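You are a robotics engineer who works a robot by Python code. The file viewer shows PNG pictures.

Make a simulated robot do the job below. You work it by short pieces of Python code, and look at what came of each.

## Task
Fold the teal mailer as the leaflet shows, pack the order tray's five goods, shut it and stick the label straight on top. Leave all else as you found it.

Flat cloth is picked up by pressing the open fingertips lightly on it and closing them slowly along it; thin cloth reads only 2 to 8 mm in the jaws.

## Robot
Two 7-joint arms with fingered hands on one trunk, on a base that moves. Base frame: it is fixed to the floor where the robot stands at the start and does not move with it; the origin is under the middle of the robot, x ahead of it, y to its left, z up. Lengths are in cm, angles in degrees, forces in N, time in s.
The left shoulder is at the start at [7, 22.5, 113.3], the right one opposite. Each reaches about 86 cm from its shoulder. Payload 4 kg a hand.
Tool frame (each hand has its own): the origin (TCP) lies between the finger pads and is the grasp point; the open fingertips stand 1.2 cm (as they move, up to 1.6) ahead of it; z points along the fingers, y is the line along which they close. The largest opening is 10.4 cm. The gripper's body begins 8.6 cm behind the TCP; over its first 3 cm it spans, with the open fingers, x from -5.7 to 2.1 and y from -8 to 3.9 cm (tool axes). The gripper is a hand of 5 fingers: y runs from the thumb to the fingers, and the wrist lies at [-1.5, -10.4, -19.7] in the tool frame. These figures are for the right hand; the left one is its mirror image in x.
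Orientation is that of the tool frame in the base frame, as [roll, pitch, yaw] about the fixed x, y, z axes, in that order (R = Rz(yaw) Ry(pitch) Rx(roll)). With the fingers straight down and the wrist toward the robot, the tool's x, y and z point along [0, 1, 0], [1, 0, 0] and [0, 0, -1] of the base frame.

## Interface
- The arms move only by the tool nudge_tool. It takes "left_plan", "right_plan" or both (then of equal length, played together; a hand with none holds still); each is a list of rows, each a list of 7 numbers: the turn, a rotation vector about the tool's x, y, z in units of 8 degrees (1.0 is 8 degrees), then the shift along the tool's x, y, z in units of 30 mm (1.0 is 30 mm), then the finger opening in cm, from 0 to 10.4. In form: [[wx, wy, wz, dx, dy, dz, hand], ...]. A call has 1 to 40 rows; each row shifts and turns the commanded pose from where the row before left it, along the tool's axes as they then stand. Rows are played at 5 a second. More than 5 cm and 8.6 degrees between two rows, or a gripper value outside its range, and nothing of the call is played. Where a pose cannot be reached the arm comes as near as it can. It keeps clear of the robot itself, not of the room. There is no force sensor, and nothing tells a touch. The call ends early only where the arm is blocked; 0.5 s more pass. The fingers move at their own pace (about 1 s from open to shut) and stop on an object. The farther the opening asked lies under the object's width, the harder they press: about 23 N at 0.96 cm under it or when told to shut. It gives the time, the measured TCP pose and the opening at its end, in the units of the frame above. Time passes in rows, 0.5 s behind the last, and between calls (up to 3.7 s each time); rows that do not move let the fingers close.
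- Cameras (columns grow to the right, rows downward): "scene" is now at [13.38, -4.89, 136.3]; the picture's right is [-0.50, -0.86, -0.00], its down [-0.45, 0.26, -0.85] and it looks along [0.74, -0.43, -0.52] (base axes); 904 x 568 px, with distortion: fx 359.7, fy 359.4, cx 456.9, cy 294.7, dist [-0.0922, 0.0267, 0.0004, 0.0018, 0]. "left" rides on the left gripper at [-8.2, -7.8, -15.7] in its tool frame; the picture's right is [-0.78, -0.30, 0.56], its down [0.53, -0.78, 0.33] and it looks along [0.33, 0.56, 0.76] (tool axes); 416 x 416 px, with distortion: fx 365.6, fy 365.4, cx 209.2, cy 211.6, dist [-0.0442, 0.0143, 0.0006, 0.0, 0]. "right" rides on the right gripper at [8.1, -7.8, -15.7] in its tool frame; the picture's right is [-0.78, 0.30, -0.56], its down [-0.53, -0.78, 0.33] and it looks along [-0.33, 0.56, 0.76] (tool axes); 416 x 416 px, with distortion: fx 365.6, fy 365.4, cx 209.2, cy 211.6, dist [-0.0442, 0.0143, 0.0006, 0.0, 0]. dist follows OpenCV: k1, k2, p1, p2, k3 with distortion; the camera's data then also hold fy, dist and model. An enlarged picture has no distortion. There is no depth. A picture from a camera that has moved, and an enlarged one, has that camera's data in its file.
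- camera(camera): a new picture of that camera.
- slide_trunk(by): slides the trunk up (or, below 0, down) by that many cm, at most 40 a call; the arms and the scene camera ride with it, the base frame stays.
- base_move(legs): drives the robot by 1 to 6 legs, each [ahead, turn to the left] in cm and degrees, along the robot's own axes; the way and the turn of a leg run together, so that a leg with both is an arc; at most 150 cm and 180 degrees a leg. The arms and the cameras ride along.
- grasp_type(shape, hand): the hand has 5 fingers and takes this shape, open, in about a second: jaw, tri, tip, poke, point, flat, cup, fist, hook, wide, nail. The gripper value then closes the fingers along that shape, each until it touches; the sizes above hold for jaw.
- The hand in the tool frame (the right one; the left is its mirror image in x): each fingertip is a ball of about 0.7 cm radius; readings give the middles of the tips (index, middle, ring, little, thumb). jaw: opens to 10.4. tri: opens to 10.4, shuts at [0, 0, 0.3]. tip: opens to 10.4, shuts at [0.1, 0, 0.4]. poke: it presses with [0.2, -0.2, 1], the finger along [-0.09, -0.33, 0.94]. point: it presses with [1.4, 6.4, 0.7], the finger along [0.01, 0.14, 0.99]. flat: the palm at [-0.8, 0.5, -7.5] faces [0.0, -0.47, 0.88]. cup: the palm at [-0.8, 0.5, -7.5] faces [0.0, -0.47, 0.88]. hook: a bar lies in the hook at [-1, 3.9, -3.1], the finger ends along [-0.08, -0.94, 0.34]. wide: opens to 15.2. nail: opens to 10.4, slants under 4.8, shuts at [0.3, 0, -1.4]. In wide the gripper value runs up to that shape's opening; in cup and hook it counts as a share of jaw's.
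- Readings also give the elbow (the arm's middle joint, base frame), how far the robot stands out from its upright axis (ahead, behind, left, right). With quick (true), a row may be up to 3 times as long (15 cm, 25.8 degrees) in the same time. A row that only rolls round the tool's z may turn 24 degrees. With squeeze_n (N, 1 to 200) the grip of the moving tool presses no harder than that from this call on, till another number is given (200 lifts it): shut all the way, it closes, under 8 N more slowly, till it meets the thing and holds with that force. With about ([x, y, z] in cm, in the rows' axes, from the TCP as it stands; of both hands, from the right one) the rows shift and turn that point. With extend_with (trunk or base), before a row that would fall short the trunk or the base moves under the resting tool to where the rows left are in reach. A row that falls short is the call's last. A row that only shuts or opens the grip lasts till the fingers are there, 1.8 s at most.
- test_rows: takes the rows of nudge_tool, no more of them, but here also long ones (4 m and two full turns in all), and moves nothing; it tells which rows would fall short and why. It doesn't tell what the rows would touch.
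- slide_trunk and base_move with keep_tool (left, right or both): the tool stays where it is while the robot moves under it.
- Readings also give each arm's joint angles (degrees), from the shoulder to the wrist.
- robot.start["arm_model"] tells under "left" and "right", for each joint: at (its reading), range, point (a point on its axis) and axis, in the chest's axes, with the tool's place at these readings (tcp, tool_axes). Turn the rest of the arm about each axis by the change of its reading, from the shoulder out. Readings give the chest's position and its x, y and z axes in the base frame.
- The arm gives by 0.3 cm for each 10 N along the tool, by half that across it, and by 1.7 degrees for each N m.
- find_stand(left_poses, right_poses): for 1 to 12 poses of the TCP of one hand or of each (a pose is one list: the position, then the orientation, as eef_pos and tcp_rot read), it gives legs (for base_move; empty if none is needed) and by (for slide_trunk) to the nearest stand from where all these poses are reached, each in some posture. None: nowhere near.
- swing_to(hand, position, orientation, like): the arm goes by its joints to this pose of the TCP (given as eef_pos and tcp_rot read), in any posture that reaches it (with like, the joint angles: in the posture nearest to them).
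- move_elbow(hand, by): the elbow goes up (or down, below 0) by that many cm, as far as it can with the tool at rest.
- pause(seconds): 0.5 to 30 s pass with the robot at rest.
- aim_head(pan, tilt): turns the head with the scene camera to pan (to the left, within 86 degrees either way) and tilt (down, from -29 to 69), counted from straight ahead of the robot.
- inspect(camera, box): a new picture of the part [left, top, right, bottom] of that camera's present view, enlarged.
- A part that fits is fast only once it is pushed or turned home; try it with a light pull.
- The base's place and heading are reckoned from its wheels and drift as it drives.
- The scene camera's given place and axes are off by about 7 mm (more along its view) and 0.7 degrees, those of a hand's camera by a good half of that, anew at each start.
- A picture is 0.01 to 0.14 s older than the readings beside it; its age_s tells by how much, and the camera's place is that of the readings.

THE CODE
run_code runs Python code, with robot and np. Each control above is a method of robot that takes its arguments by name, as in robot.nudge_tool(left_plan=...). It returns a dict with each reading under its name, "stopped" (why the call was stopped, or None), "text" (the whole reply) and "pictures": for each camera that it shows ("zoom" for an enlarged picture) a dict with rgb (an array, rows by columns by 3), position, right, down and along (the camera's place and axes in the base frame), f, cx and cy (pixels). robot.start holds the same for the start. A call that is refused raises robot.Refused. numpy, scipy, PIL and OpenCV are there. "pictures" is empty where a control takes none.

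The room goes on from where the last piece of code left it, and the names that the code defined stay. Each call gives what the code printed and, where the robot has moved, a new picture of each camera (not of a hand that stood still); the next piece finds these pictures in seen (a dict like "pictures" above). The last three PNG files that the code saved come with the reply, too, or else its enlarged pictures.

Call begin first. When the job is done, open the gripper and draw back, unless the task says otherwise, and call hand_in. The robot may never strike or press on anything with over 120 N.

Request:
begin()

```text
The code runs in /workdir/runs/start0.
clock: 0.0
left_eef_pos: [60.99, -4.26, 102.16]
left_tcp_rot: [180.0, 0.0, 90.0]
left_opening: 10.36
left_shape: jaw
left_fingertips: [[-0.55, 5.75, 0.3], [1.09, 5.9, 0.38], [2.85, 5.97, -0.02], [4.26, 5.68, -1.91], [0.01, -5.96, 0.19]]
left_joint angles: [73.0, -0.8, -49.7, 81.8, 27.3, -105.7, 51.8]
left_elbow: [38.78, 20.86, 105.0]
right_eef_pos: [40.49, -45.71, 96.08]
right_tcp_rot: [180.0, 0.0, 90.1]
right_opening: 10.37
right_shape: jaw
right_fingertips: [[0.58, 5.76, 0.28], [-1.07, 5.87, 0.38], [-2.85, 5.86, 0.01], [-4.34, 5.71, -1.9], [-0.02, -5.89, 0.16]]
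right_joint angles: [-5.3, 146.3, -38.4, 123.5, 49.6, 7.3, 81.5]
right_elbow: [11.15, -41.86, 139.57]
trunk travel left (down, up): [-62.8, 31.2]
robot x, y, heading: [-0.21, -0.01, 0.1]
stands out: [68.5, 27.0, 30.8, 52.0]
chest position: [0.06, -0.05, 113.29]
chest axes: [[1.0, 0.0, -0.0002], [0.0, 1.0, 0.0002], [0.0002, -0.0002, 1.0]]
head pan, tilt: [-30.2, 31.6]
at 0 s; pictures: scene, right, left
```

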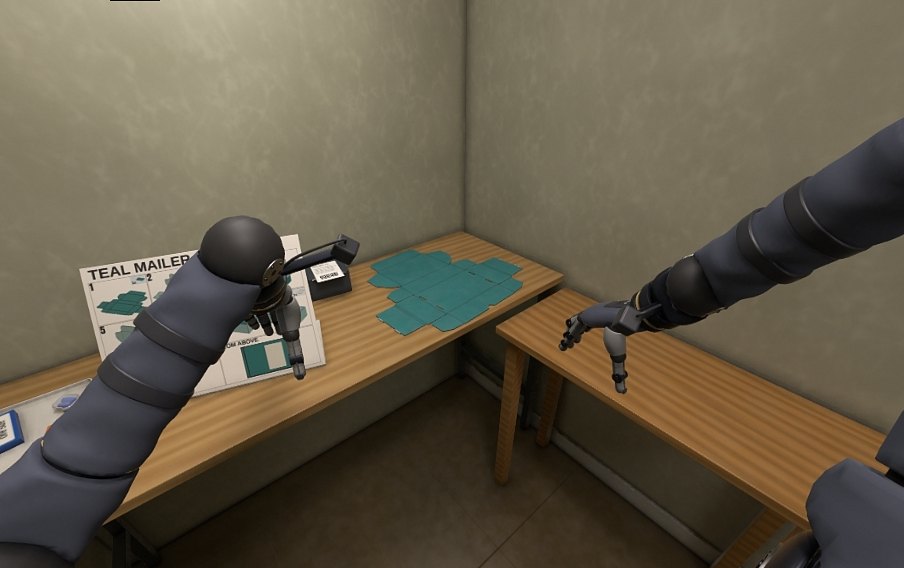

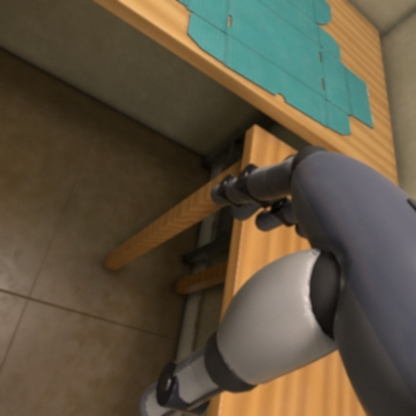

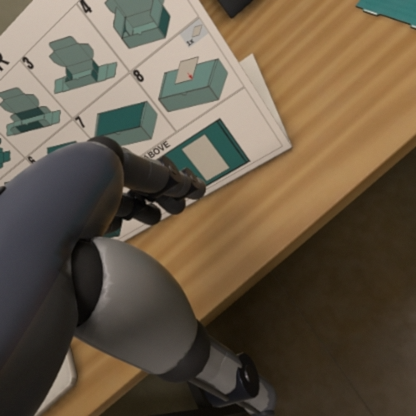

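```python
import time, json
print({k:(v if k!='pictures' else None) for k,v in robot.start.items()})
print([m for m in dir(robot) if not m.startswith('_')])
r=robot.inspect(camera='scene', box=[340,220,560,360])
print({k:(v if k!='rgb' else v.shape) for k,v in r['pictures']['zoom'].items()})
```

```text
{'stopped': None, 'text': 'clock: 0.0\nleft_eef_pos: [60.99, -4.26, 102.16]\nleft_tcp_rot: [180.0, 0.0, 90.0]\nleft_opening: 10.36\nleft_shape: jaw\nleft_fingertips: [[-0.55, 5.75, 0.3], [1.09, 5.9, 0.38], [2.85, 5.97, -0.02], [4.26, 5.68, -1.91], [0.01, -5.96, 0.19]]\nleft_joint angles: [73.0, -0.8, -49.7, 81.8, 27.3, -105.7, 51.8]\nleft_elbow: [38.78, 20.86, 105.0]\nright_eef_pos: [40.49, -45.71, 96.08]\nright_tcp_rot: [180.0, 0.0, 90.1]\nright_opening: 10.37\nright_shape: jaw\nright_fingertips: [[0.58, 5.76, 0.28], [-1.07, 5.87, 0.38], [-2.85, 5.86, 0.01], [-4.34, 5.71, -1.9], [-0.02, -5.89, 0.16]]\nright_joint angles: [-5.3, 146.3, -38.4, 123.5, 49.6, 7.3, 81.5]\nright_elbow: [11.15, -41.86, 139.57]\ntrunk travel left (down, up): [-62.8, 31.2]\nrobot x, y, heading: [-0.21, -0.01, 0.1]\nstands out: [68.5, 27.0, 30.8, 52.0]\nchest position: [0.06, -0.05, 113.29]\nchest axes: [[1.0, 0.0, -0.0002], [0.0, 1.0, 0.0002], [0.0002, -0.0002, 1.0]]\nhead pan, tilt: [-30.2, 31.6]', 'clock': 0.0, 'left_eef_pos': [60.99, -4.26, 102.16], 'left_tcp_rot': [180.0, 0.0, 90.0], 'left_opening': 10.36, 'left_shape': 'jaw', 'left_fingertips': [[-0.55, 5.75, 0.3], [1.09, 5.9, 0.38], [2.85, 5.97, -0.02], [4.26, 5.68, -1.91], [0.01, -5.96, 0.19]], 'left_joint angles': [73.0, -0.8, -49.7, 81.8, 27.3, -105.7, 51.8], 'left_elbow': [38.78, 20.86, 105.0], 'right_eef_pos': [40.49, -45.71, 96.08], 'right_tcp_rot': [180.0, 0.0, 90.1], 'right_opening': 10.37, 'right_shape': 'jaw', 'right_fingertips':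 [[0.58, 5.76, 0.28], [-1.07, 5.87, 0.38], [-2.85, 5.86, 0.01], [-4.34, 5.71, -1.9], [-0.02, -5.89, 0.16]], 'right_joint angles': [-5.3, 146.3, -38.4, 123.5, 49.6, 7.3, 81.5], 'right_elbow': [11.15, -41.86, 139.57], 'trunk travel left (down, up)': [-62.8, 31.2], 'robot x, y, heading': [-0.21, -0.01, 0.1], 'stands out': [68.5, 27.0, 30.8, 52.0], 'chest position': [0.06, -0.05, 113.29], 'chest axes': [[1.0, 0.0, -0.0002], [0.0, 1.0, 0.0002], [0.0002, -0.0002, 1.0]], 'head pan, tilt': [-30.2, 31.6], 'pictures': None, 'arm_model': {'left': {'at': [73.03, -0.79, -49.69, 81.8, 27.27, -105.68, 51.81], 'range': [[-66.0, 170.0], [-23.0, 147.0], [-147.0, 147.0], [2.0, 144.0], [-164.0, 164.0], [-115.0, 115.0], [-172.0, 172.0]], 'point': [[6.98, 15.52, 0.01], [6.98, 22.52, 0.0], [16.45, 22.38, -2.88], [38.9, 20.54, -8.38], [43.85, 13.22, -3.44], [50.45, -2.73, 8.66], [53.76, -2.72, 4.27]], 'axis': [[0.0, -1.0, 0.0002], [0.2916, 0.0002, 0.9565], [-0.9564, 0.0139, 0.2916], [-0.2309, -0.647, -0.7267], [-0.3132, 0.7566, -0.574], [-0.6273, -0.6186, -0.4731], [-0.6018, -0.0005, 0.7987]], 'slides': [False, False, False, False, False, False, False], 'tcp': [60.9, -4.22, -11.06], 'tool_axes': [[-0.0007, 1.0, 0.0001], [1.0, 0.0007, -0.0001], [-0.0001, 0.0001, -1.0]]}, 'right': {'at': [-5.28, 146.32, -38.41, 123.48, 49.63, 7.27, 81.54], 'range': [[-66.0, 170.0], [-23.0, 147.0], [-147.0, 147.0], [2.0, 144.0], [-164.0, 164.0], [-115.0, 115.0], [-172.0, 172.0]], 'point': [[6.98, -15.48, 0.01], [6.98, -22.48, 0.01], [7.74, -27.97, 8.22], [11.0, -41.81, 26.53], [17.73, -44.55, 19.49], [30.0, -47.19, 2.55], [33.32, -47.19, -1.84]], 'axis': [[0.0, -1.0, 0.0002], [-0.9958, 0.0, 0.0919], [0.0764, -0.5544, 0.8287], [0.6585, 0.6522, 0.3755], [0.5823, -0.1254, -0.8033], [0.7898, -0.1472, 0.5955], [0.602,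 -0.0002, -0.7985]], 'slides': [False, False, False, False, False, False, False], 'tcp': [40.45, -45.7, -17.17], 'tool_axes': [[0.0002, 1.0, -0.0001], [1.0, -0.0002, 0.0002], [0.0002, -0.0001, -1.0]]}}}
['Refused', 'start']
{'position': array([ 13.38,  -4.89, 136.3 ]), 'right': array([-5.033e-01, -8.641e-01, -1.000e-04]), 'down': array([-0.4529,  0.2638, -0.8517]), 'along': array([ 0.736 , -0.4286, -0.5241]), 'f': 1444.6, 'cx': 481.3, 'cy': 304.6, 'age_s': 0.025, 'rgb': (571, 904, 3)}
at 0 s; pictures: 002_zoom.png
```

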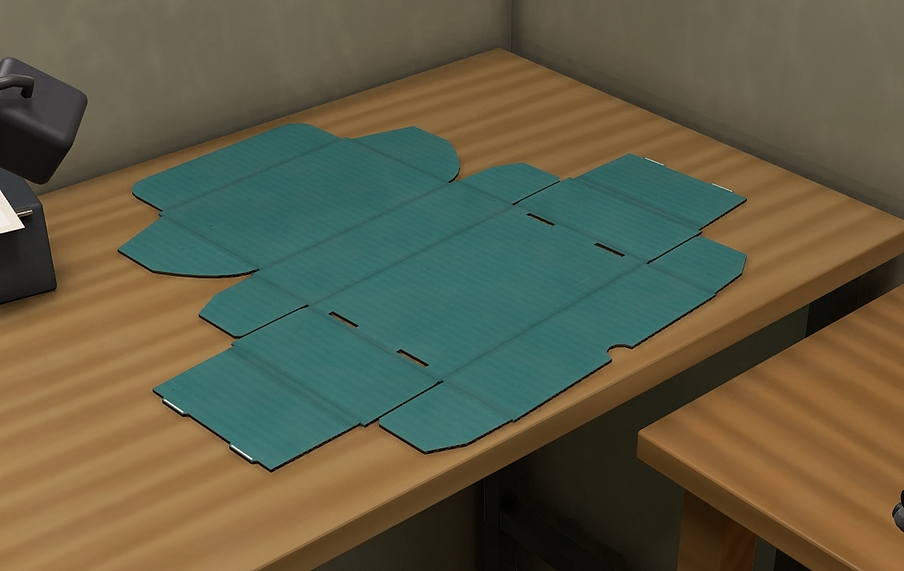

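```python
lib = r'''
import numpy as np, cv2, time
from scipy.spatial.transform import Rotation as Rot
from PIL import Image
np.set_printoptions(precision=2, suppress=True, linewidth=160)
S={'last':None}
def rpy2R(r): return Rot.from_euler('xyz', r, degrees=True).as_matrix()
def R2rpy(R): return Rot.from_matrix(R).as_euler('xyz', degrees=True)
def unit(v):
    v=np.array(v,float); return v/np.linalg.norm(v)
def rot(axis,deg): return Rot.from_rotvec(unit(axis)*np.radians(deg)).as_matrix()
def upd(r):
    if 'left_eef_pos' in r: S['last']=r
    return r
def pose(h):
    r=S['last']; return np.array(r[h+'_eef_pos'],float), rpy2R(r[h+'_tcp_rot'])
def show(r=None, hs=('left','right')):
    r=r or S['last']
    print('t',r['clock'],'stopped:',r['stopped'], 'base',r.get('robot x, y, heading'),'chest',r.get('chest position'))
    for h in hs:
        print(' ',h,r[h+'_eef_pos'],r[h+'_tcp_rot'],'open',r[h+'_opening'],r[h+'_shape'],'q',r[h+'_joint angles'],'elb',r[h+'_elbow'])
def save(name,rgb): Image.fromarray(np.ascontiguousarray(rgb).astype(np.uint8)).save(name)
def Kd(p):
    K=np.array([[p['f'],0,p['cx']],[0,p.get('fy',p['f']),p['cy']],[0,0,1.]]); d=np.array(p.get('dist',[0,0,0,0,0]),float); return K,d
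def camR(p): return np.stack([p['right'],p['down'],p['along']],1)
def ray(p,uv):
    K,d=Kd(p); u=cv2.undistortPointsIter(np.array(uv,float).reshape(-1,1,2),K,d,None,None,(3,50,1e-9)).reshape(-1,2)
    v=np.c_[u,np.ones(len(u))]@camR(p).T
    return v/np.linalg.norm(v,axis=1,keepdims=True)
def onz(p,uv,z):
    v=ray(p,uv); o=np.array(p['position']); t=(z-o[2])/v[:,2]; return o+v*t[:,None]
def proj(p,X):
    X=np.array(X,float).reshape(-1,3); K,d=Kd(p); Xc=(X-np.array(p['position']))@camR(p)
    uv,_=cv2.projectPoints(Xc,np.zeros(3),np.zeros(3),K,d); return uv.reshape(-1,2)
def tri(obs):
    A=np.zeros((3,3)); b=np.zeros(3)
    for p,uv in obs:
        v=ray(p,uv)[0]; M=np.eye(3)-np.outer(v,v); A+=M; b+=M@np.array(p['position'])
    X=np.linalg.solve(A,b)
    res=[np.linalg.norm(np.cross(X-np.array(p['position']),ray(p,uv)[0])) for p,uv in obs]
    return X,np.array(res)
'''
open('lib.py','w').write(lib); exec(lib)
upd(robot.start)
P0=robot.start['pictures']
print({k:(v if k!='rgb' else v.shape) for k,v in P0['scene'].items()})
print(tri([(P0['scene'],(498,329)),(P0['right'],(250,125))]))
r=upd(robot.swing_to(hand='left',position=[38,38,112],orientation=[180,0,90]))
show()
r=upd(robot.aim_head(pan=0,tilt=32))
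```

```text
{'position': array([ 13.38,  -4.89, 136.3 ]), 'right': array([-0.5 , -0.86, -0.  ]), 'down': array([-0.45,  0.26, -0.85]), 'along': array([ 0.74, -0.43, -0.52]), 'f': 359.7, 'cx': 456.9, 'cy': 294.7, 'fy': 359.4, 'dist': array([-0.09,  0.03,  0.  ,  0.  ,  0.  ]), 'model': 'radial', 'age_s': 0.025, 'rgb': (568, 904, 3)}
(array([ 74.69, -53.35,  78.07]), array([0.17, 0.17]))
t 3.7 stopped: None base [-0.21, -0.01, 0.1] chest [0.04, -0.04, 113.3]
  left [37.98, 38.05, 112.0] [-179.9, 0.0, 90.0] open 10.38 jaw q [61.5, 94.9, -22.4, 126.5, 95.0, -89.1, 34.5] elb [5.97, 55.55, 115.96]
  right [40.49, -45.72, 96.06] [180.0, 0.0, 90.1] open 10.37 jaw q [-5.4, 146.3, -38.4, 123.4, 50.1, 7.3, 81.1] elb [11.26, -41.79, 139.83]
at 5 s; pictures: scene, left
```

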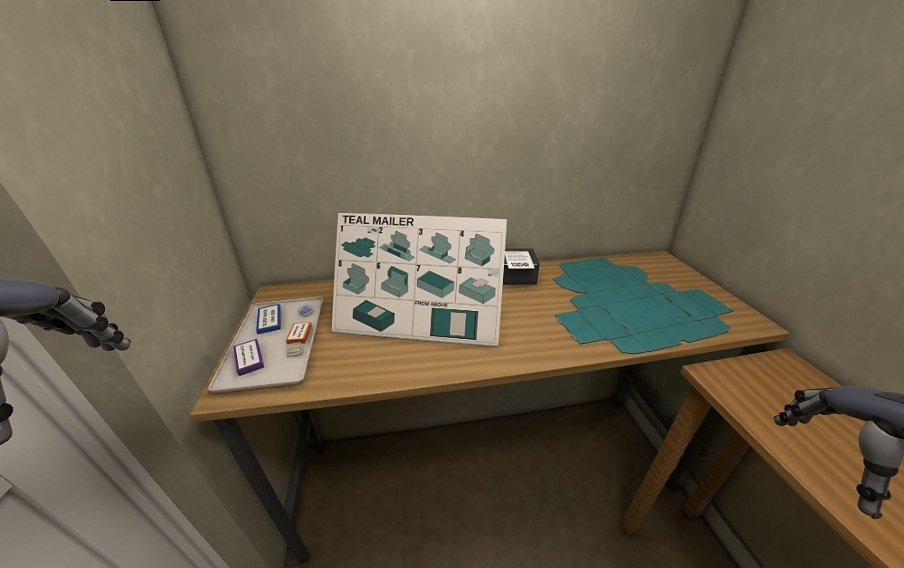

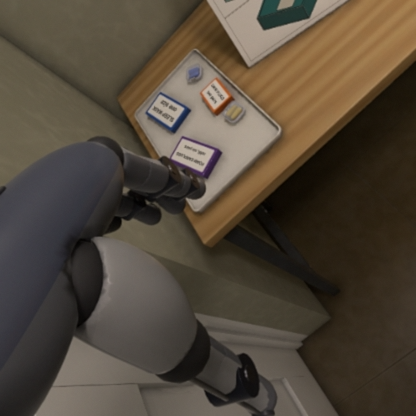

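```python
P1=seen
r=robot.inspect(camera='scene', box=[325,205,515,355]); save('a.png',r['pictures']['zoom']['rgb'])
r=robot.inspect(camera='scene', box=[200,285,340,400]); save('b.png',r['pictures']['zoom']['rgb'])
r=robot.inspect(camera='scene', box=[480,235,580,300]); save('c.png',r['pictures']['zoom']['rgb'])
```

```text
at 5 s; pictures: a.png, b.png, c.png
```

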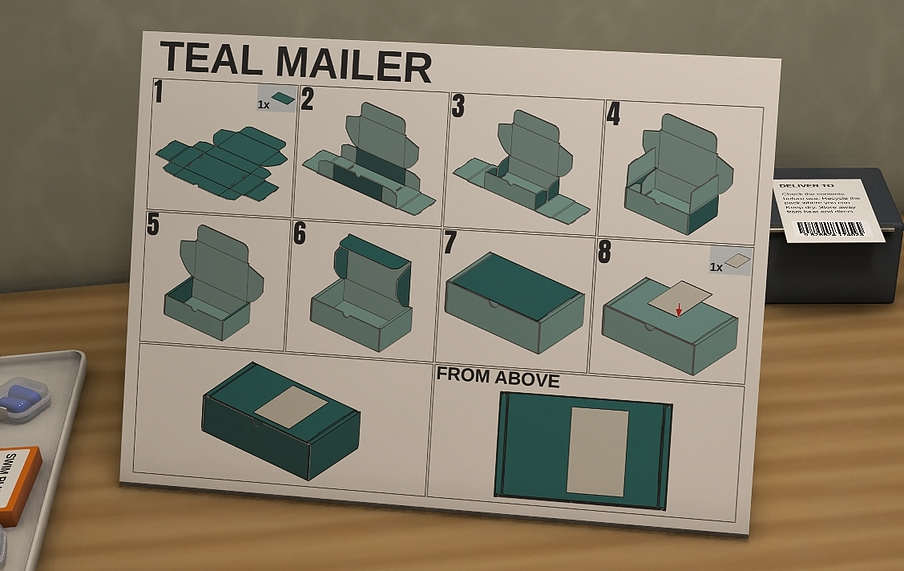

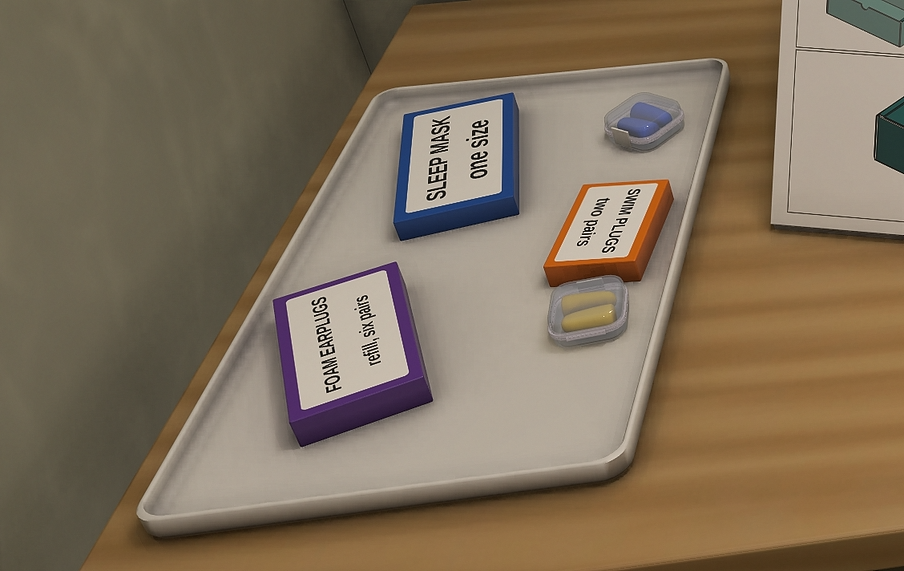

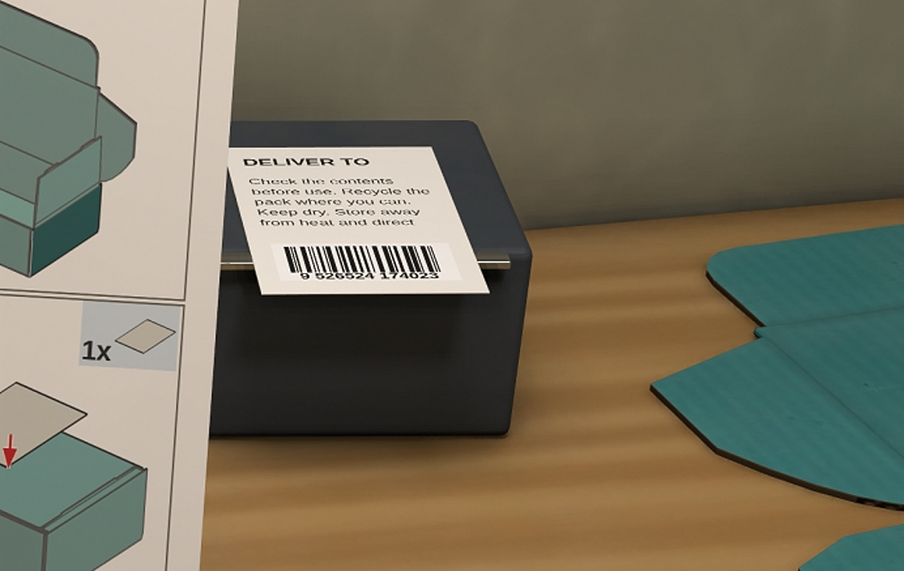

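```python
r=robot.inspect(camera='scene', box=[335,222,425,300]); save('a.png',r['pictures']['zoom']['rgb'])
r=robot.inspect(camera='scene', box=[415,226,505,306]); save('b.png',r['pictures']['zoom']['rgb'])
r=robot.inspect(camera='scene', box=[335,292,505,346]); save('c.png',r['pictures']['zoom']['rgb'])
```

```text
at 5 s; pictures: a.png, b.png, c.png
```

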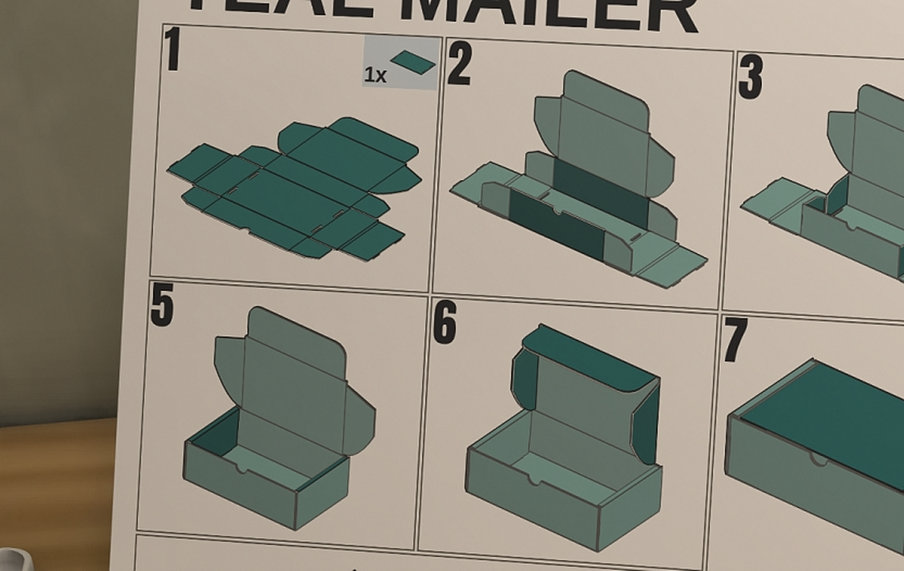

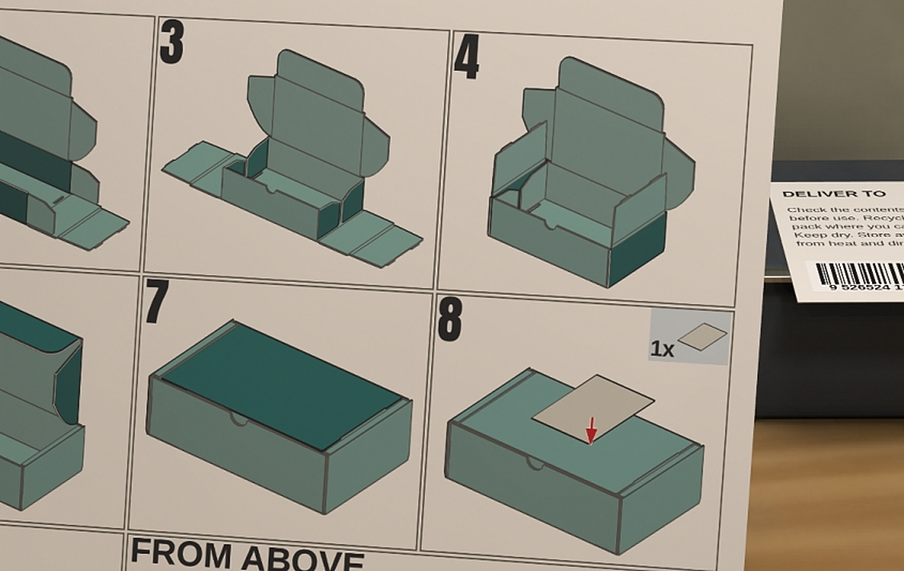

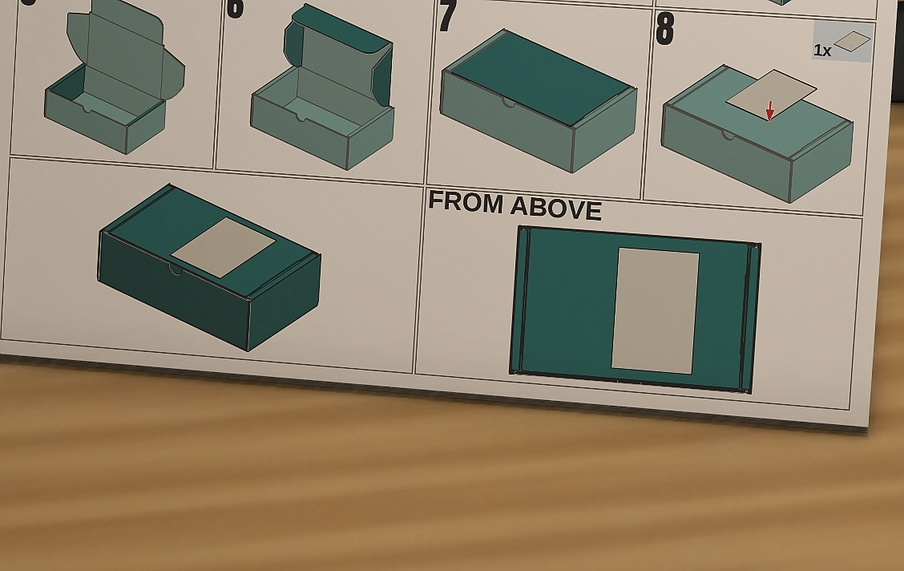

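```python
print(tri([(P1['scene'],(192,414)),(P1['left'],(210,246))]))
print(tri([(P1['scene'],(303,383)),(P1['left'],(281,132))]))
r=upd(robot.aim_head(pan=-60,tilt=50)); A1=r['pictures']['scene']; save('a.png',A1['rgb'])
r=upd(robot.aim_head(pan=0,tilt=69)); A2=r['pictures']['scene']; save('b.png',A2['rgb'])
r=upd(robot.aim_head(pan=70,tilt=45)); A3=r['pictures']['scene']; save('c.png',A3['rgb'])
r=upd(robot.aim_head(pan=-30,tilt=32))
```

```text
(array([58.72, 52.39, 80.78]), array([0.23, 0.23]))
(array([70.1 , 33.8 , 79.13]), array([0.37, 0.37]))
Traceback (most recent call last):
  File "code5", line 4, in <module>
    r=upd(robot.aim_head(pan=-60,tilt=50)); A1=r['pictures']['scene']; save('a.png',A1['rgb'])
                                               ~~~~~~~~~~~~~^^^^^^^^^
KeyError: 'scene'
at 7 s; pictures: scene
```

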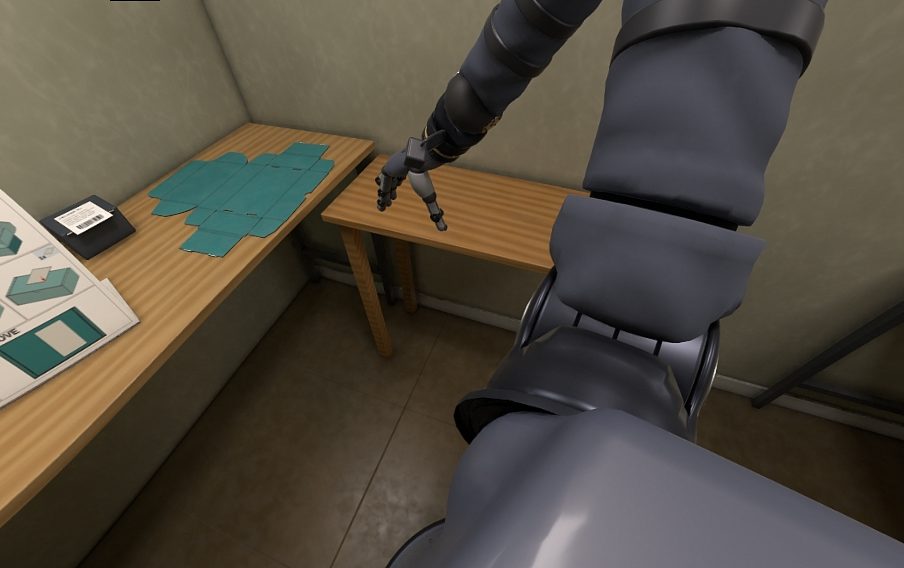

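```python
A1=seen['scene']
def cam(c): return robot.camera(camera=c)['pictures'][c]
def zoom(c,box): return robot.inspect(camera=c,box=[int(round(b)) for b in box])['pictures']['zoom']
r=upd(robot.aim_head(pan=0,tilt=69)); A2=cam('scene'); save('b.png',A2['rgb'])
r=upd(robot.aim_head(pan=80,tilt=45)); A3=cam('scene'); save('c.png',A3['rgb'])
r=upd(robot.aim_head(pan=-30,tilt=32))
```

```text
at 13 s; pictures: scene, b.png, c.png
```

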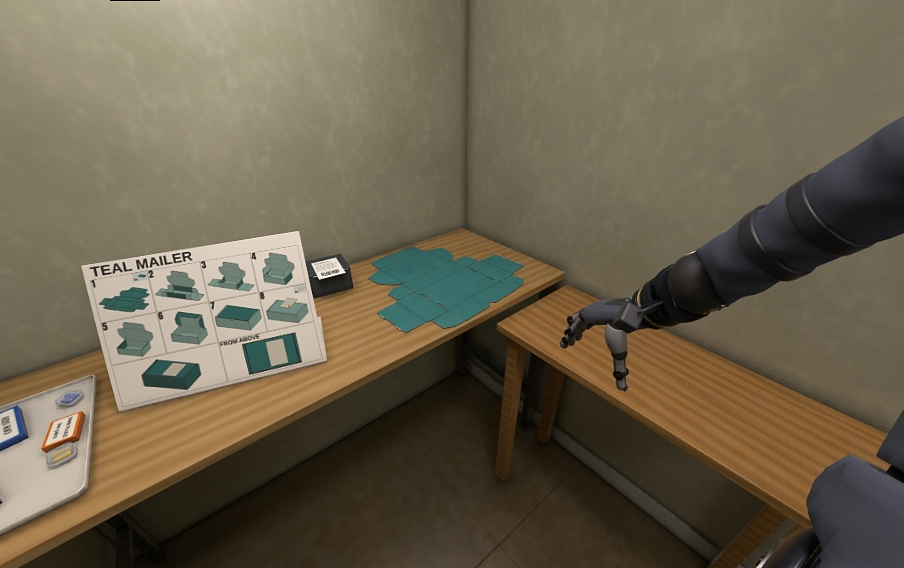

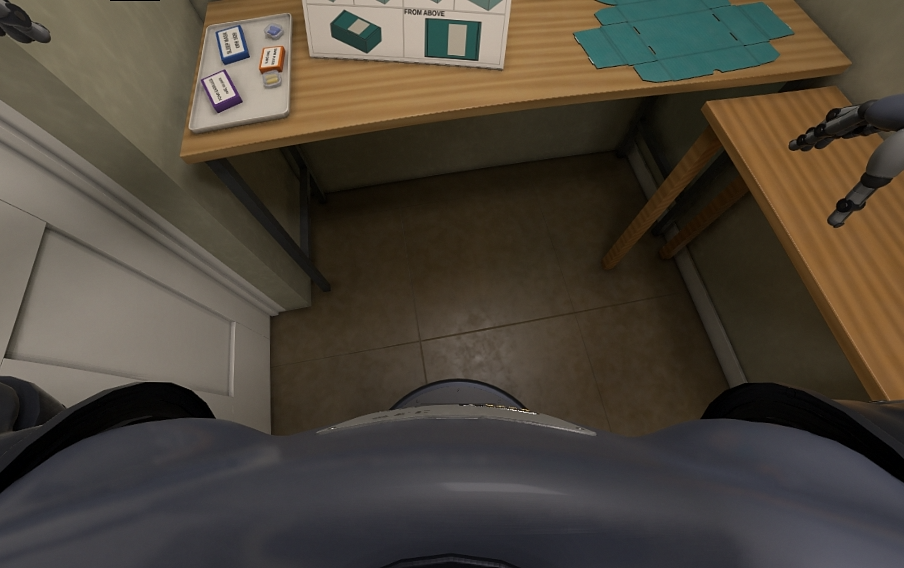

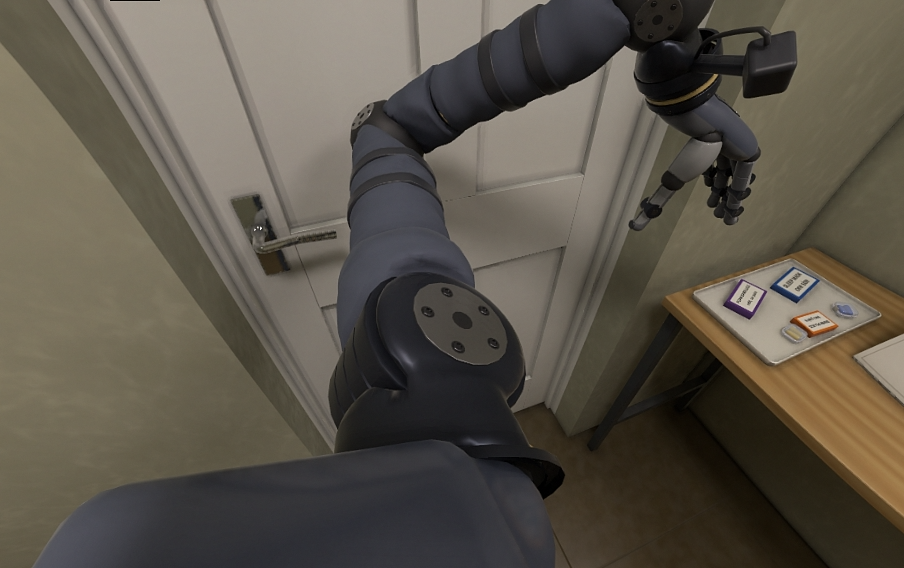

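```python
B0=cam('scene'); Z0=zoom('scene',[355,215,575,355])
r=upd(robot.slide_trunk(by=28)); show()
B1=cam('scene')
uv=proj(B1,onz(B0,[(465,285)],79.5))[0]; print(uv)
Z1=zoom('scene',[uv[0]-110,uv[1]-70,uv[0]+110,uv[1]+70])
save('a.png',Z0['rgb']); save('b.png',Z1['rgb'])
```

```text
t 16.6 stopped: None base [-0.21, -0.01, 0.1] chest [-0.01, -0.0, 141.24]
  left [38.11, 37.94, 139.87] [-179.8, 0.0, 90.1] open 10.38 jaw q [61.4, 94.5, -21.9, 126.3, 94.9, -89.7, 34.6] elb [6.43, 55.4, 143.54]
  right [40.51, -45.83, 123.95] [180.0, 0.0, 90.1] open 10.37 jaw q [-5.3, 146.5, -38.5, 123.4, 49.7, 7.5, 81.5] elb [11.23, -42.06, 167.99]
[464.11 353.03]
at 17 s; pictures: scene, right, left, a.png, b.png
```

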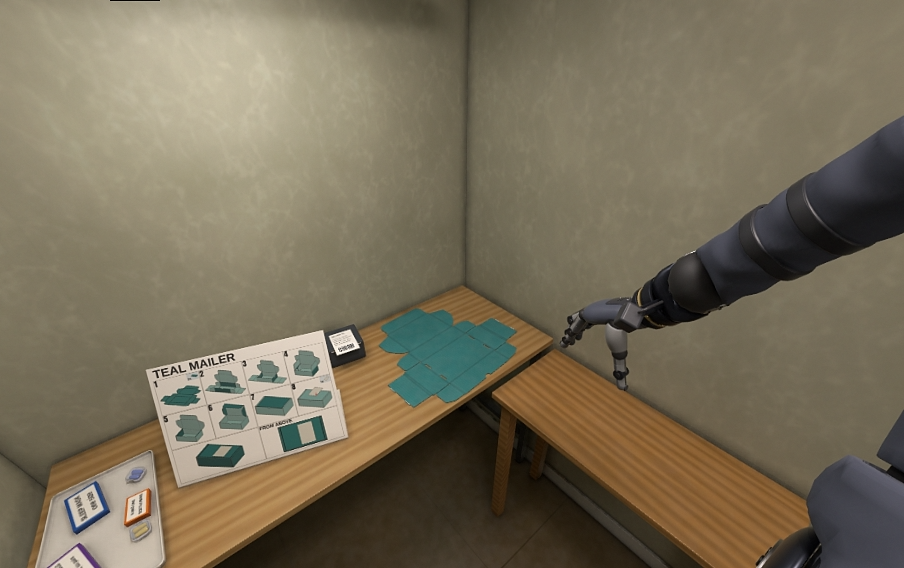

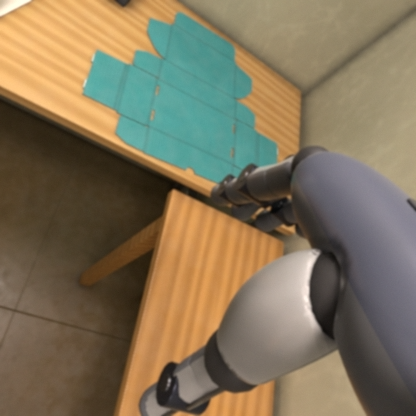

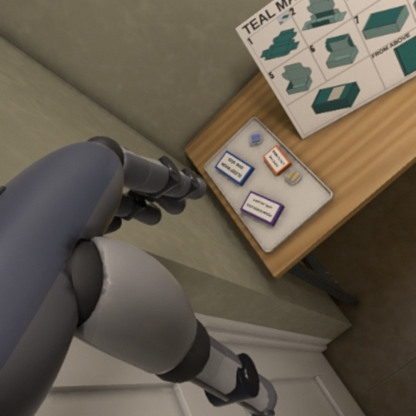

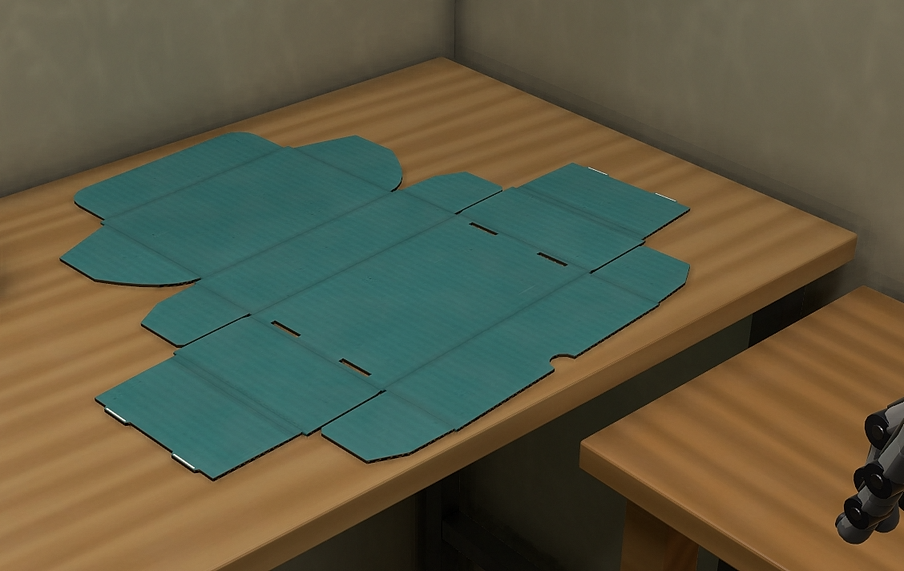

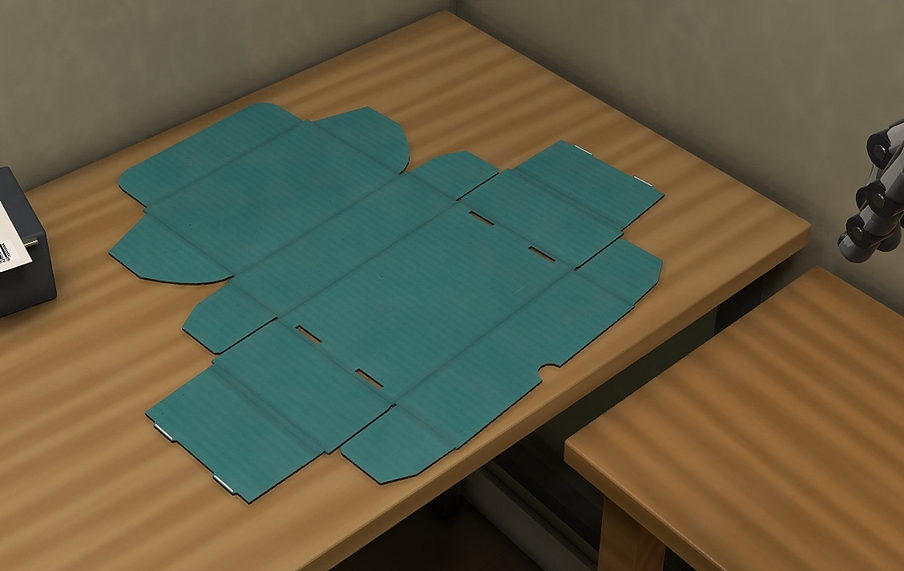

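```python
pairs=[((95,399),(145,412)),((214,477),(249,501)),((573,163),(562,140)),((690,208),(665,194)),((59,259),(108,253)),((356,135),(367,107)),((367,460),(381,482)),((857,234),(811,223)),((443,57),(446,11)),((581,441),(565,440)),((864,286),(817,266))]
for a,b in pairs: print(tri([(Z0,a),(Z1,b)]))
def ortho(p,z,x0,x1,y0,y1,s=10,T=None):
    # image: up=+x, left=+y
    H=int((x1-x0)*s); W=int((y1-y0)*s)
    xs=x1-(np.arange(H)+.5)/s; ys=y1-(np.arange(W)+.5)/s
    X,Y=np.meshgrid(xs,ys,indexing='ij'); P=np.stack([X,Y,np.full_like(X,z)],-1).reshape(-1,3)
    if T is not None: P=P@T[0].T+T[1]
    Xc=(P-np.array(p['position']))@camR(p); K,d=Kd(p)
    a=Xc[:,0]/Xc[:,2]; b=Xc[:,1]/Xc[:,2]; r2=a*a+b*b; k=1+d[0]*r2+d[1]*r2*r2
    u=(a*k+2*d[2]*a*b+d[3]*(r2+2*a*a))*K[0,0]+K[0,2]; v=(b*k+d[2]*(r2+2*b*b)+2*d[3]*a*b)*K[1,1]+K[1,2]
    u[Xc[:,2]<=0]=-9
    return cv2.remap(p['rgb'],u.reshape(H,W).astype(np.float32),v.reshape(H,W).astype(np.float32),cv2.INTER_CUBIC)
def grid(im,x0,x1,y0,y1,s,step=10):
    im=im.copy()
    for x in np.arange(np.ceil(x0/step)*step,x1,step):
        v=int((x1-x)*s); ov=im.copy(); cv2.line(ov,(0,v),(im.shape[1],v),(255,255,0),1); im=cv2.addWeighted(im,.7,ov,.3,0); cv2.putText(im,'%g'%x,(2,v-2),0,.4,(255,255,0),1)
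    for y in np.arange(np.ceil(y0/step)*step,y1,step):
        u=int((y1-y)*s); ov=im.copy(); cv2.line(ov,(u,0),(u,im.shape[0]),(255,255,0),1); im=cv2.addWeighted(im,.7,ov,.3,0); cv2.putText(im,'%g'%y,(u+2,12),0,.4,(255,255,0),1)
    return im
save('a.png',grid(ortho(B1,79.5,-20,140,-110,70,5),-20,140,-110,70,5))
```

```text
(array([ 93.98, -26.11,  80.06]), array([0.03, 0.03]))
(array([ 81.48, -29.47,  80.53]), array([0., 0.]))
(array([107.41, -75.02,  80.35]), array([0.05, 0.05]))
(array([ 95.28, -78.39,  80.43]), array([0.06, 0.06]))
(array([113.48, -30.02,  80.31]), array([0.03, 0.03]))
(array([121.97, -60.87,  80.54]), array([0.02, 0.02]))
(array([ 78.28, -38.61,  80.48]), array([0.06, 0.06]))
(array([ 85.45, -87.72,  80.05]), array([0.03, 0.03]))
(array([134.91, -77.97,  80.33]), array([0.03, 0.03]))
(array([ 78.43, -55.58,  75.57]), array([0.03, 0.03]))
(array([ 84.09, -88.07,  75.74]), array([0., 0.]))
at 17 s; pictures: a.png
```

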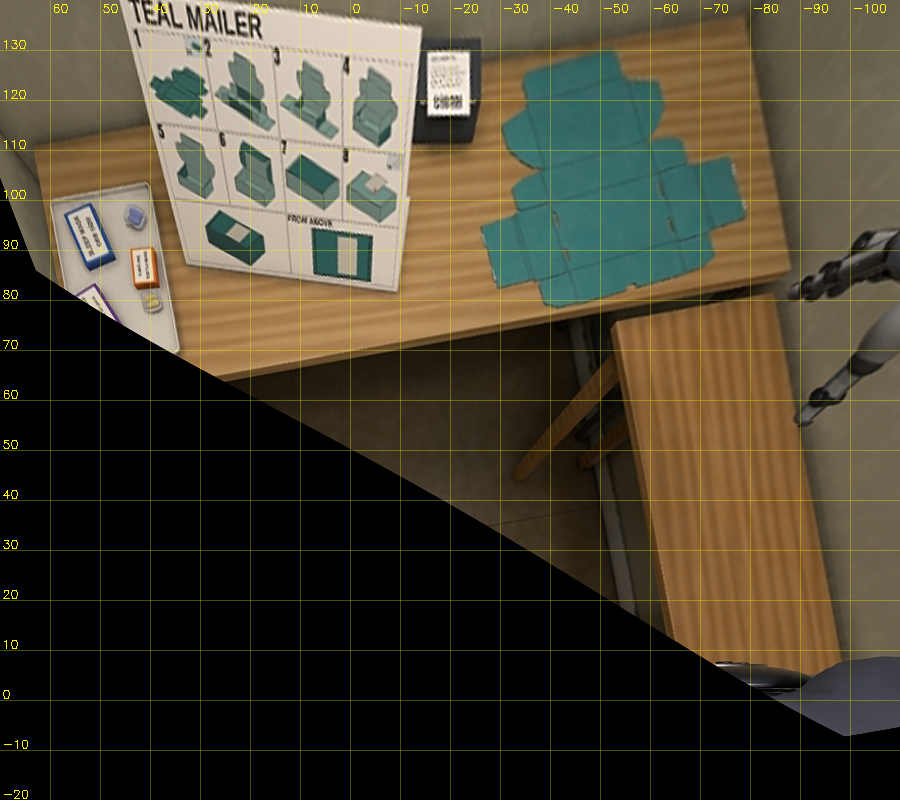

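```python
lib2=r'''
AM=robot.start['arm_model']
def fk(h,q,full=False):
    m=AM[h]; R=np.eye(3); t=np.zeros(3); pts=[]; axs=[]
    for i in range(7):
        p=np.array(m['point'][i]); a=unit(m['axis'][i])
        pts.append(R@p+t); axs.append(R@a)
        Ri=Rot.from_rotvec(a*np.radians(q[i]-m['at'][i])).as_matrix()
        t=R@(p-Ri@p)+t; R=R@Ri
    P=R@np.array(m['tcp'])+t; RR=R@np.array(m['tool_axes']).T
    if full: return P,RR,np.array(pts),np.array(axs)
    return P,RR
def chest():
    r=S['last']; return np.array(r['chest position']), np.array(r['chest axes']).T
def ik(h,p,R,q0,ch=None,iters=80,margin=4):
    c,C=ch or chest(); p=C.T@(np.array(p)-c); R=C.T@R
    rg=np.array(AM[h]['range']); q=np.clip(np.array(q0,float),rg[:,0]+margin,rg[:,1]-margin)
    for it in range(iters):
        P,RR,pts,axs=fk(h,q,True)
        e=np.r_[(p-P)/30,Rot.from_matrix(R@RR.T).as_rotvec()]
        if np.linalg.norm(e)<1e-3: break
        J=np.r_[np.cross(axs,P-pts).T/30,axs.T]
        for k in range(3):
            dq=J.T@np.linalg.solve(J@J.T+1e-3*np.eye(6),e)
            bad=((q<=rg[:,0]+margin+1e-6)&(dq<0))|((q>=rg[:,1]-margin-1e-6)&(dq>0))
            if not bad.any(): break
            J[:,bad]=0
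        dq=np.degrees(dq); dq*=min(1,20/max(1e-9,np.abs(dq).max()))
        q=np.clip(q+dq,rg[:,0]+margin,rg[:,1]-margin)
    P,RR,pts,axs=fk(h,q,True)
    return q,np.linalg.norm(p-P),np.degrees(np.linalg.norm(Rot.from_matrix(R@RR.T).as_rotvec())),C@pts[3]+c
def iks(h,p,R,n=30,ch=None,seed=0):
    rg=np.array(AM[h]['range']); rs=np.random.RandomState(seed); out=[]
    for i in range(n):
        q,e,a,el=ik(h,p,R,rg[:,0]+(rg[:,1]-rg[:,0])*(.15+.7*rs.rand(7)),ch,iters=40)
        if e<.2 and a<.5: out.append((np.minimum(q-rg[:,0],rg[:,1]-q).min(),q,el))
    out.sort(key=lambda x:-x[0]); return out
'''
open('lib2.py','w').write(lib2); exec(lib2)
for h in ('left','right'):
    P,RR,pts,axs=fk(h,S['last'][h+'_joint angles'],True); c,C=chest(); print(C@P+c,R2rpy(C@RR),C@pts[3]+c)
for o in iks('right',[40,-20,125],rpy2R([180,0,90]))[:8]: print(o)
r=upd(robot.swing_to(hand='right',position=[42,-22,128],orientation=[180,0,90]))
r=upd(robot.swing_to(hand='left',position=[42,22,128],orientation=[180,0,90]))
show(); print(r['stands out'])
```

```text
[ 37.97  38.04 140.02] [-179.88    0.11   90.06] [  6.24  55.48 143.72]
[ 40.44 -45.76 124.14] [179.99   0.06  90.01] [ 11.02 -41.72 167.83]
t 20.9 stopped: None base [-0.21, -0.01, 0.1] chest [-0.1, 0.03, 141.29]
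  left [41.97, 21.92, 127.94] [-179.8, 0.0, 90.1] open 10.38 jaw q [77.3, 65.2, -59.7, 140.5, 65.7, -94.3, 69.0] elb [22.31, 51.6, 138.92]
  right [42.05, -21.81, 127.95] [-180.0, -0.3, 90.0] open 10.37 jaw q [-23.6, 127.1, 31.0, 140.5, 73.6, -54.7, 83.7] elb [17.13, -48.09, 159.62]
[49.6, 27.0, 58.6, 55.7]
at 21 s; pictures: scene, right, left
```

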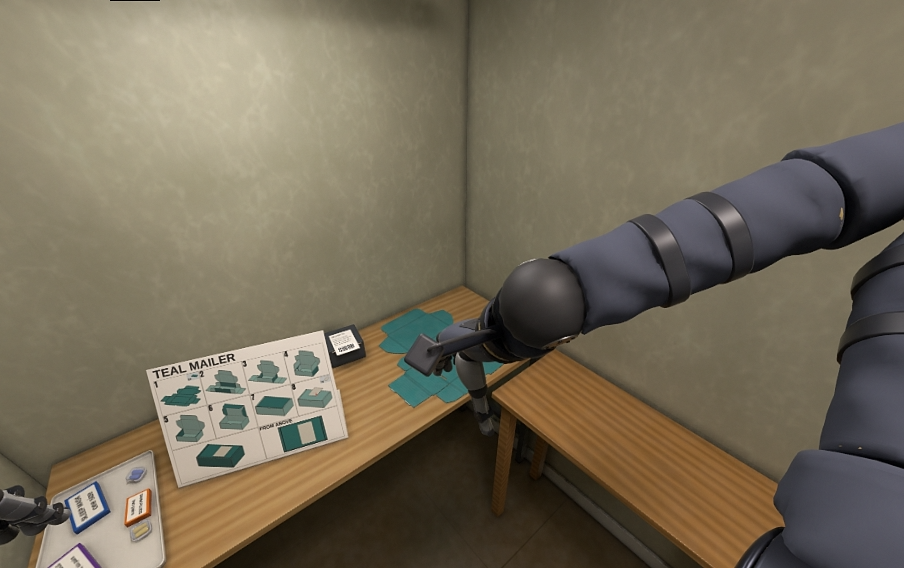

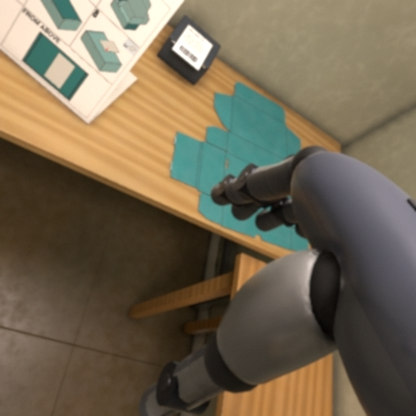

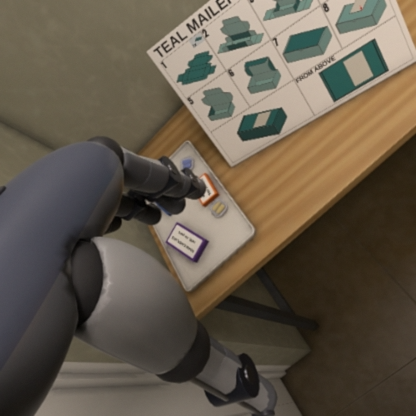

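```python
def Rzy(z,y):
    z=unit(z); y=np.array(y,float); y=unit(y-z*(y@z)); return np.stack([np.cross(y,z),y,z],1)
Rn=Rzy([0.6,0,-0.8],[1,0,1])
for h,s in (('right',-1),('left',1)):
    sol=iks(h,[55,s*26,122],Rn,n=30)
    sol.sort(key=lambda o:abs(o[2][1]))
    for o in sol[:4]: print(h,o)
```

```text
right (np.float64(4.124511324185747), array([ 14.57, -18.88,  22.37, 131.44,  10.62, -71.13, -30.74]), array([ 16.59, -12.5 , 111.31]))
right (np.float64(4.193035812609047), array([ 14.54, -18.81,  22.32, 131.44,  10.63, -71.12, -30.66]), array([ 16.58, -12.54, 111.29]))
right (np.float64(5.096488377708358), array([ 14.15, -17.9 ,  21.67, 131.45,  10.64, -70.93, -29.58]), array([ 16.42, -13.02, 111.09]))
right (np.float64(5.5063037459734225), array([ 14.01, -17.49,  21.42, 131.46,  10.67, -70.87, -29.1 ]), array([ 16.36, -13.24, 111.  ]))
left (np.float64(4.130686859968865), array([ 14.5 , -18.87,  22.18, 131.45,  10.49, -71.05, -30.64]), array([ 16.55,  12.57, 111.29]))
left (np.float64(4.199047345840658), array([ 14.47, -18.8 ,  22.13, 131.45,  10.49, -71.04, -30.56]), array([ 16.54,  12.61, 111.28]))
left (np.float64(5.104391845525562), array([ 14.08, -17.9 ,  21.48, 131.46,  10.5 , -70.85, -29.48]), array([ 16.38,  13.09, 111.07]))
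left (np.float64(5.52729788445048), array([ 13.93, -17.47,  21.22, 131.47,  10.53, -70.79, -28.98]), array([ 16.32,  13.31, 110.98]))
at 21 s; pictures: none, as the robot has not moved
```

```python
for h,s in (('right',-1),('left',1)):
    q,e,a,el=ik(h,[54,s*28,124],Rn,[12,15,0,131,10,-70,0]); print(q,e,a,el)
    r=upd(robot.swing_to(hand=h,position=[54,s*28,124],orientation=list(R2rpy(Rn)),like=list(q)))
show(); print(r['stands out'])
a0=np.radians(11.15); O=np.array([85.45,-87.72]); U=np.array([np.cos(a0),np.sin(a0)]); V=np.array([-U[1],U[0]])
tgt=O-33*U+65*V; print(tgt, np.degrees(np.arctan2(tgt[1],tgt[0])), np.linalg.norm(tgt))
```

```text
[  8.38  14.61   8.65 133.69  14.94 -68.8    4.26] 0.001607808639080712 0.0009511042319814347 [ 13.49 -31.07 110.08]
[  8.45  14.56   8.56 133.74  14.83 -68.9    4.28] 0.0015594099492692826 0.0009523073202433338 [ 13.52  31.1  110.03]
t 26.5 stopped: None base [-0.21, -0.01, 0.1] chest [-0.01, 0.02, 141.34]
  left [54.09, 27.98, 123.99] [143.0, 0.0, 90.0] open 10.38 jaw q [13.2, 60.0, -19.2, 133.9, 7.5, -58.3, 57.6] elb [12.64, 50.82, 125.27]
  right [54.03, -28.06, 124.0] [143.4, 0.1, 90.1] open 10.38 jaw q [13.5, 60.1, -19.2, 133.9, 8.3, -58.6, 57.2] elb [12.78, -50.85, 125.44]
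[59.9, 27.0, 58.8, 58.8]
[ 40.5  -30.33] -36.82543595625136 50.599708023501314
at 27 s; pictures: scene, right, left
```

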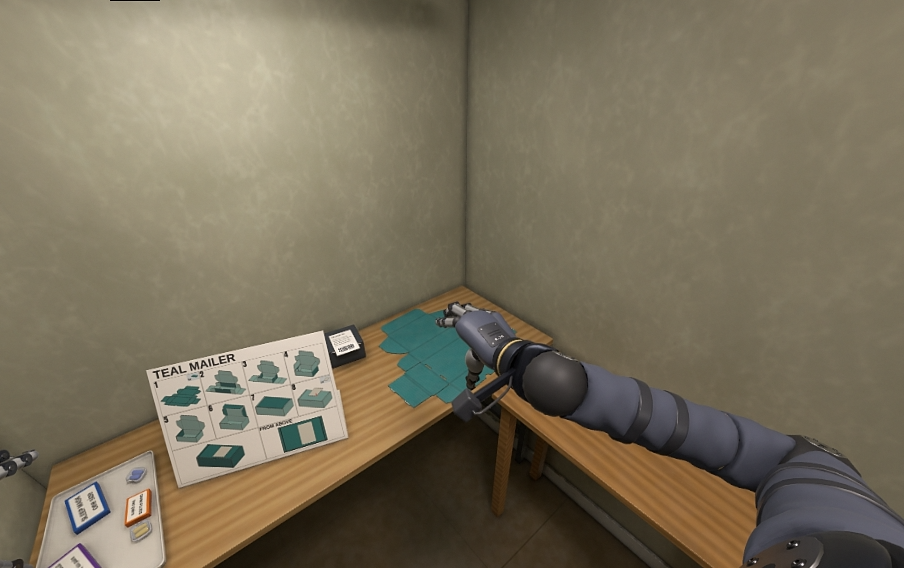

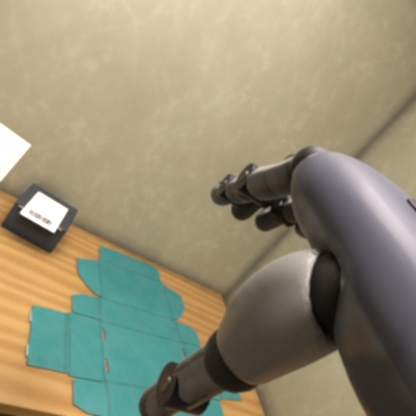

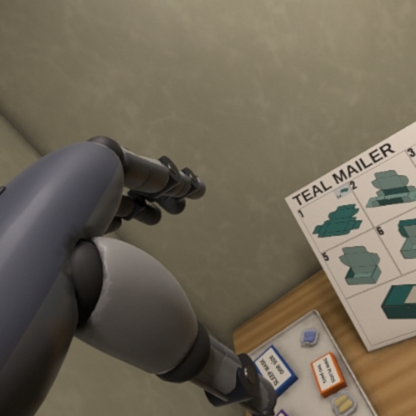

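```python
for h in ('right','left'):
    r=upd(robot.move_elbow(hand=h,by=-14)); print(r['text'][:200] if r['stopped'] else '')
show(); print(r['stands out'])
```

```text
t 29.6 stopped: None base [-0.21, -0.01, 0.1] chest [0.07, -0.1, 141.3]
  left [54.14, 27.87, 124.02] [143.0, 0.0, 89.9] open 10.38 jaw q [7.3, 20.9, 5.7, 133.9, 14.7, -66.9, 11.4] elb [12.92, 34.37, 111.19]
  right [54.1, -28.17, 123.92] [143.4, 0.1, 90.1] open 10.38 jaw q [7.5, 21.4, 5.5, 133.9, 14.7, -67.4, 11.7] elb [13.0, -34.73, 111.18]
[59.9, 27.0, 41.0, 41.4]
at 30 s; pictures: scene
```

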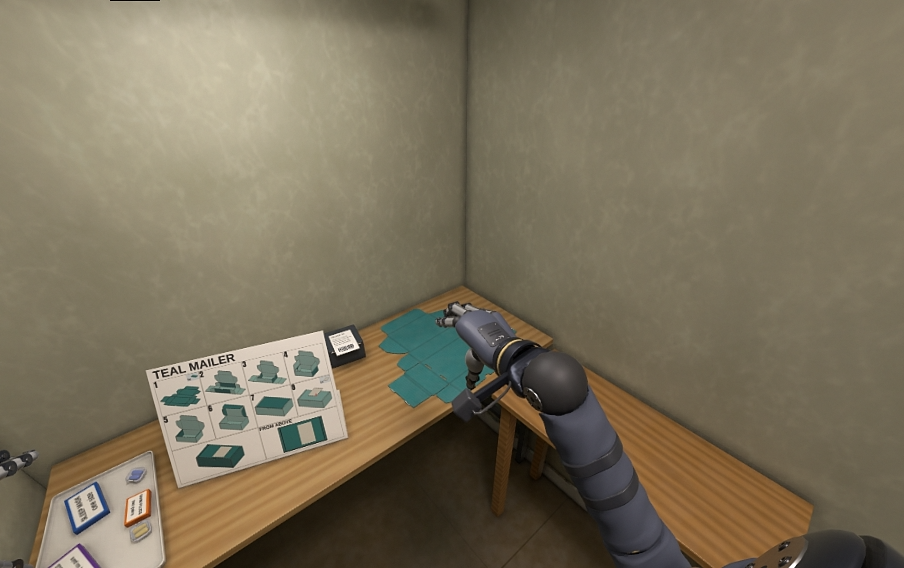

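```python
r=upd(robot.base_move(legs=[[0,-78.9],[37*np.pi/2,90]])); show(); print(r['stands out'])
r=upd(robot.aim_head(pan=-25,tilt=55))
```

```text
t 37.7 stopped: None base [41.26, -31.25, 8.8] chest [41.44, -31.33, 141.3]
  left [90.58, 4.7, 124.1] [143.1, 0.2, 98.6] open 10.38 jaw q [7.2, 21.1, 5.6, 133.9, 14.6, -66.8, 11.6] elb [48.9, 4.71, 110.96]
  right [99.15, -50.7, 124.04] [143.3, 0.1, 98.9] open 10.38 jaw q [7.4, 21.4, 5.5, 133.8, 14.8, -67.1, 11.7] elb [59.43, -63.75, 111.12]
[59.8, 27.0, 41.2, 41.4]
at 39 s; pictures: scene, right, left
```

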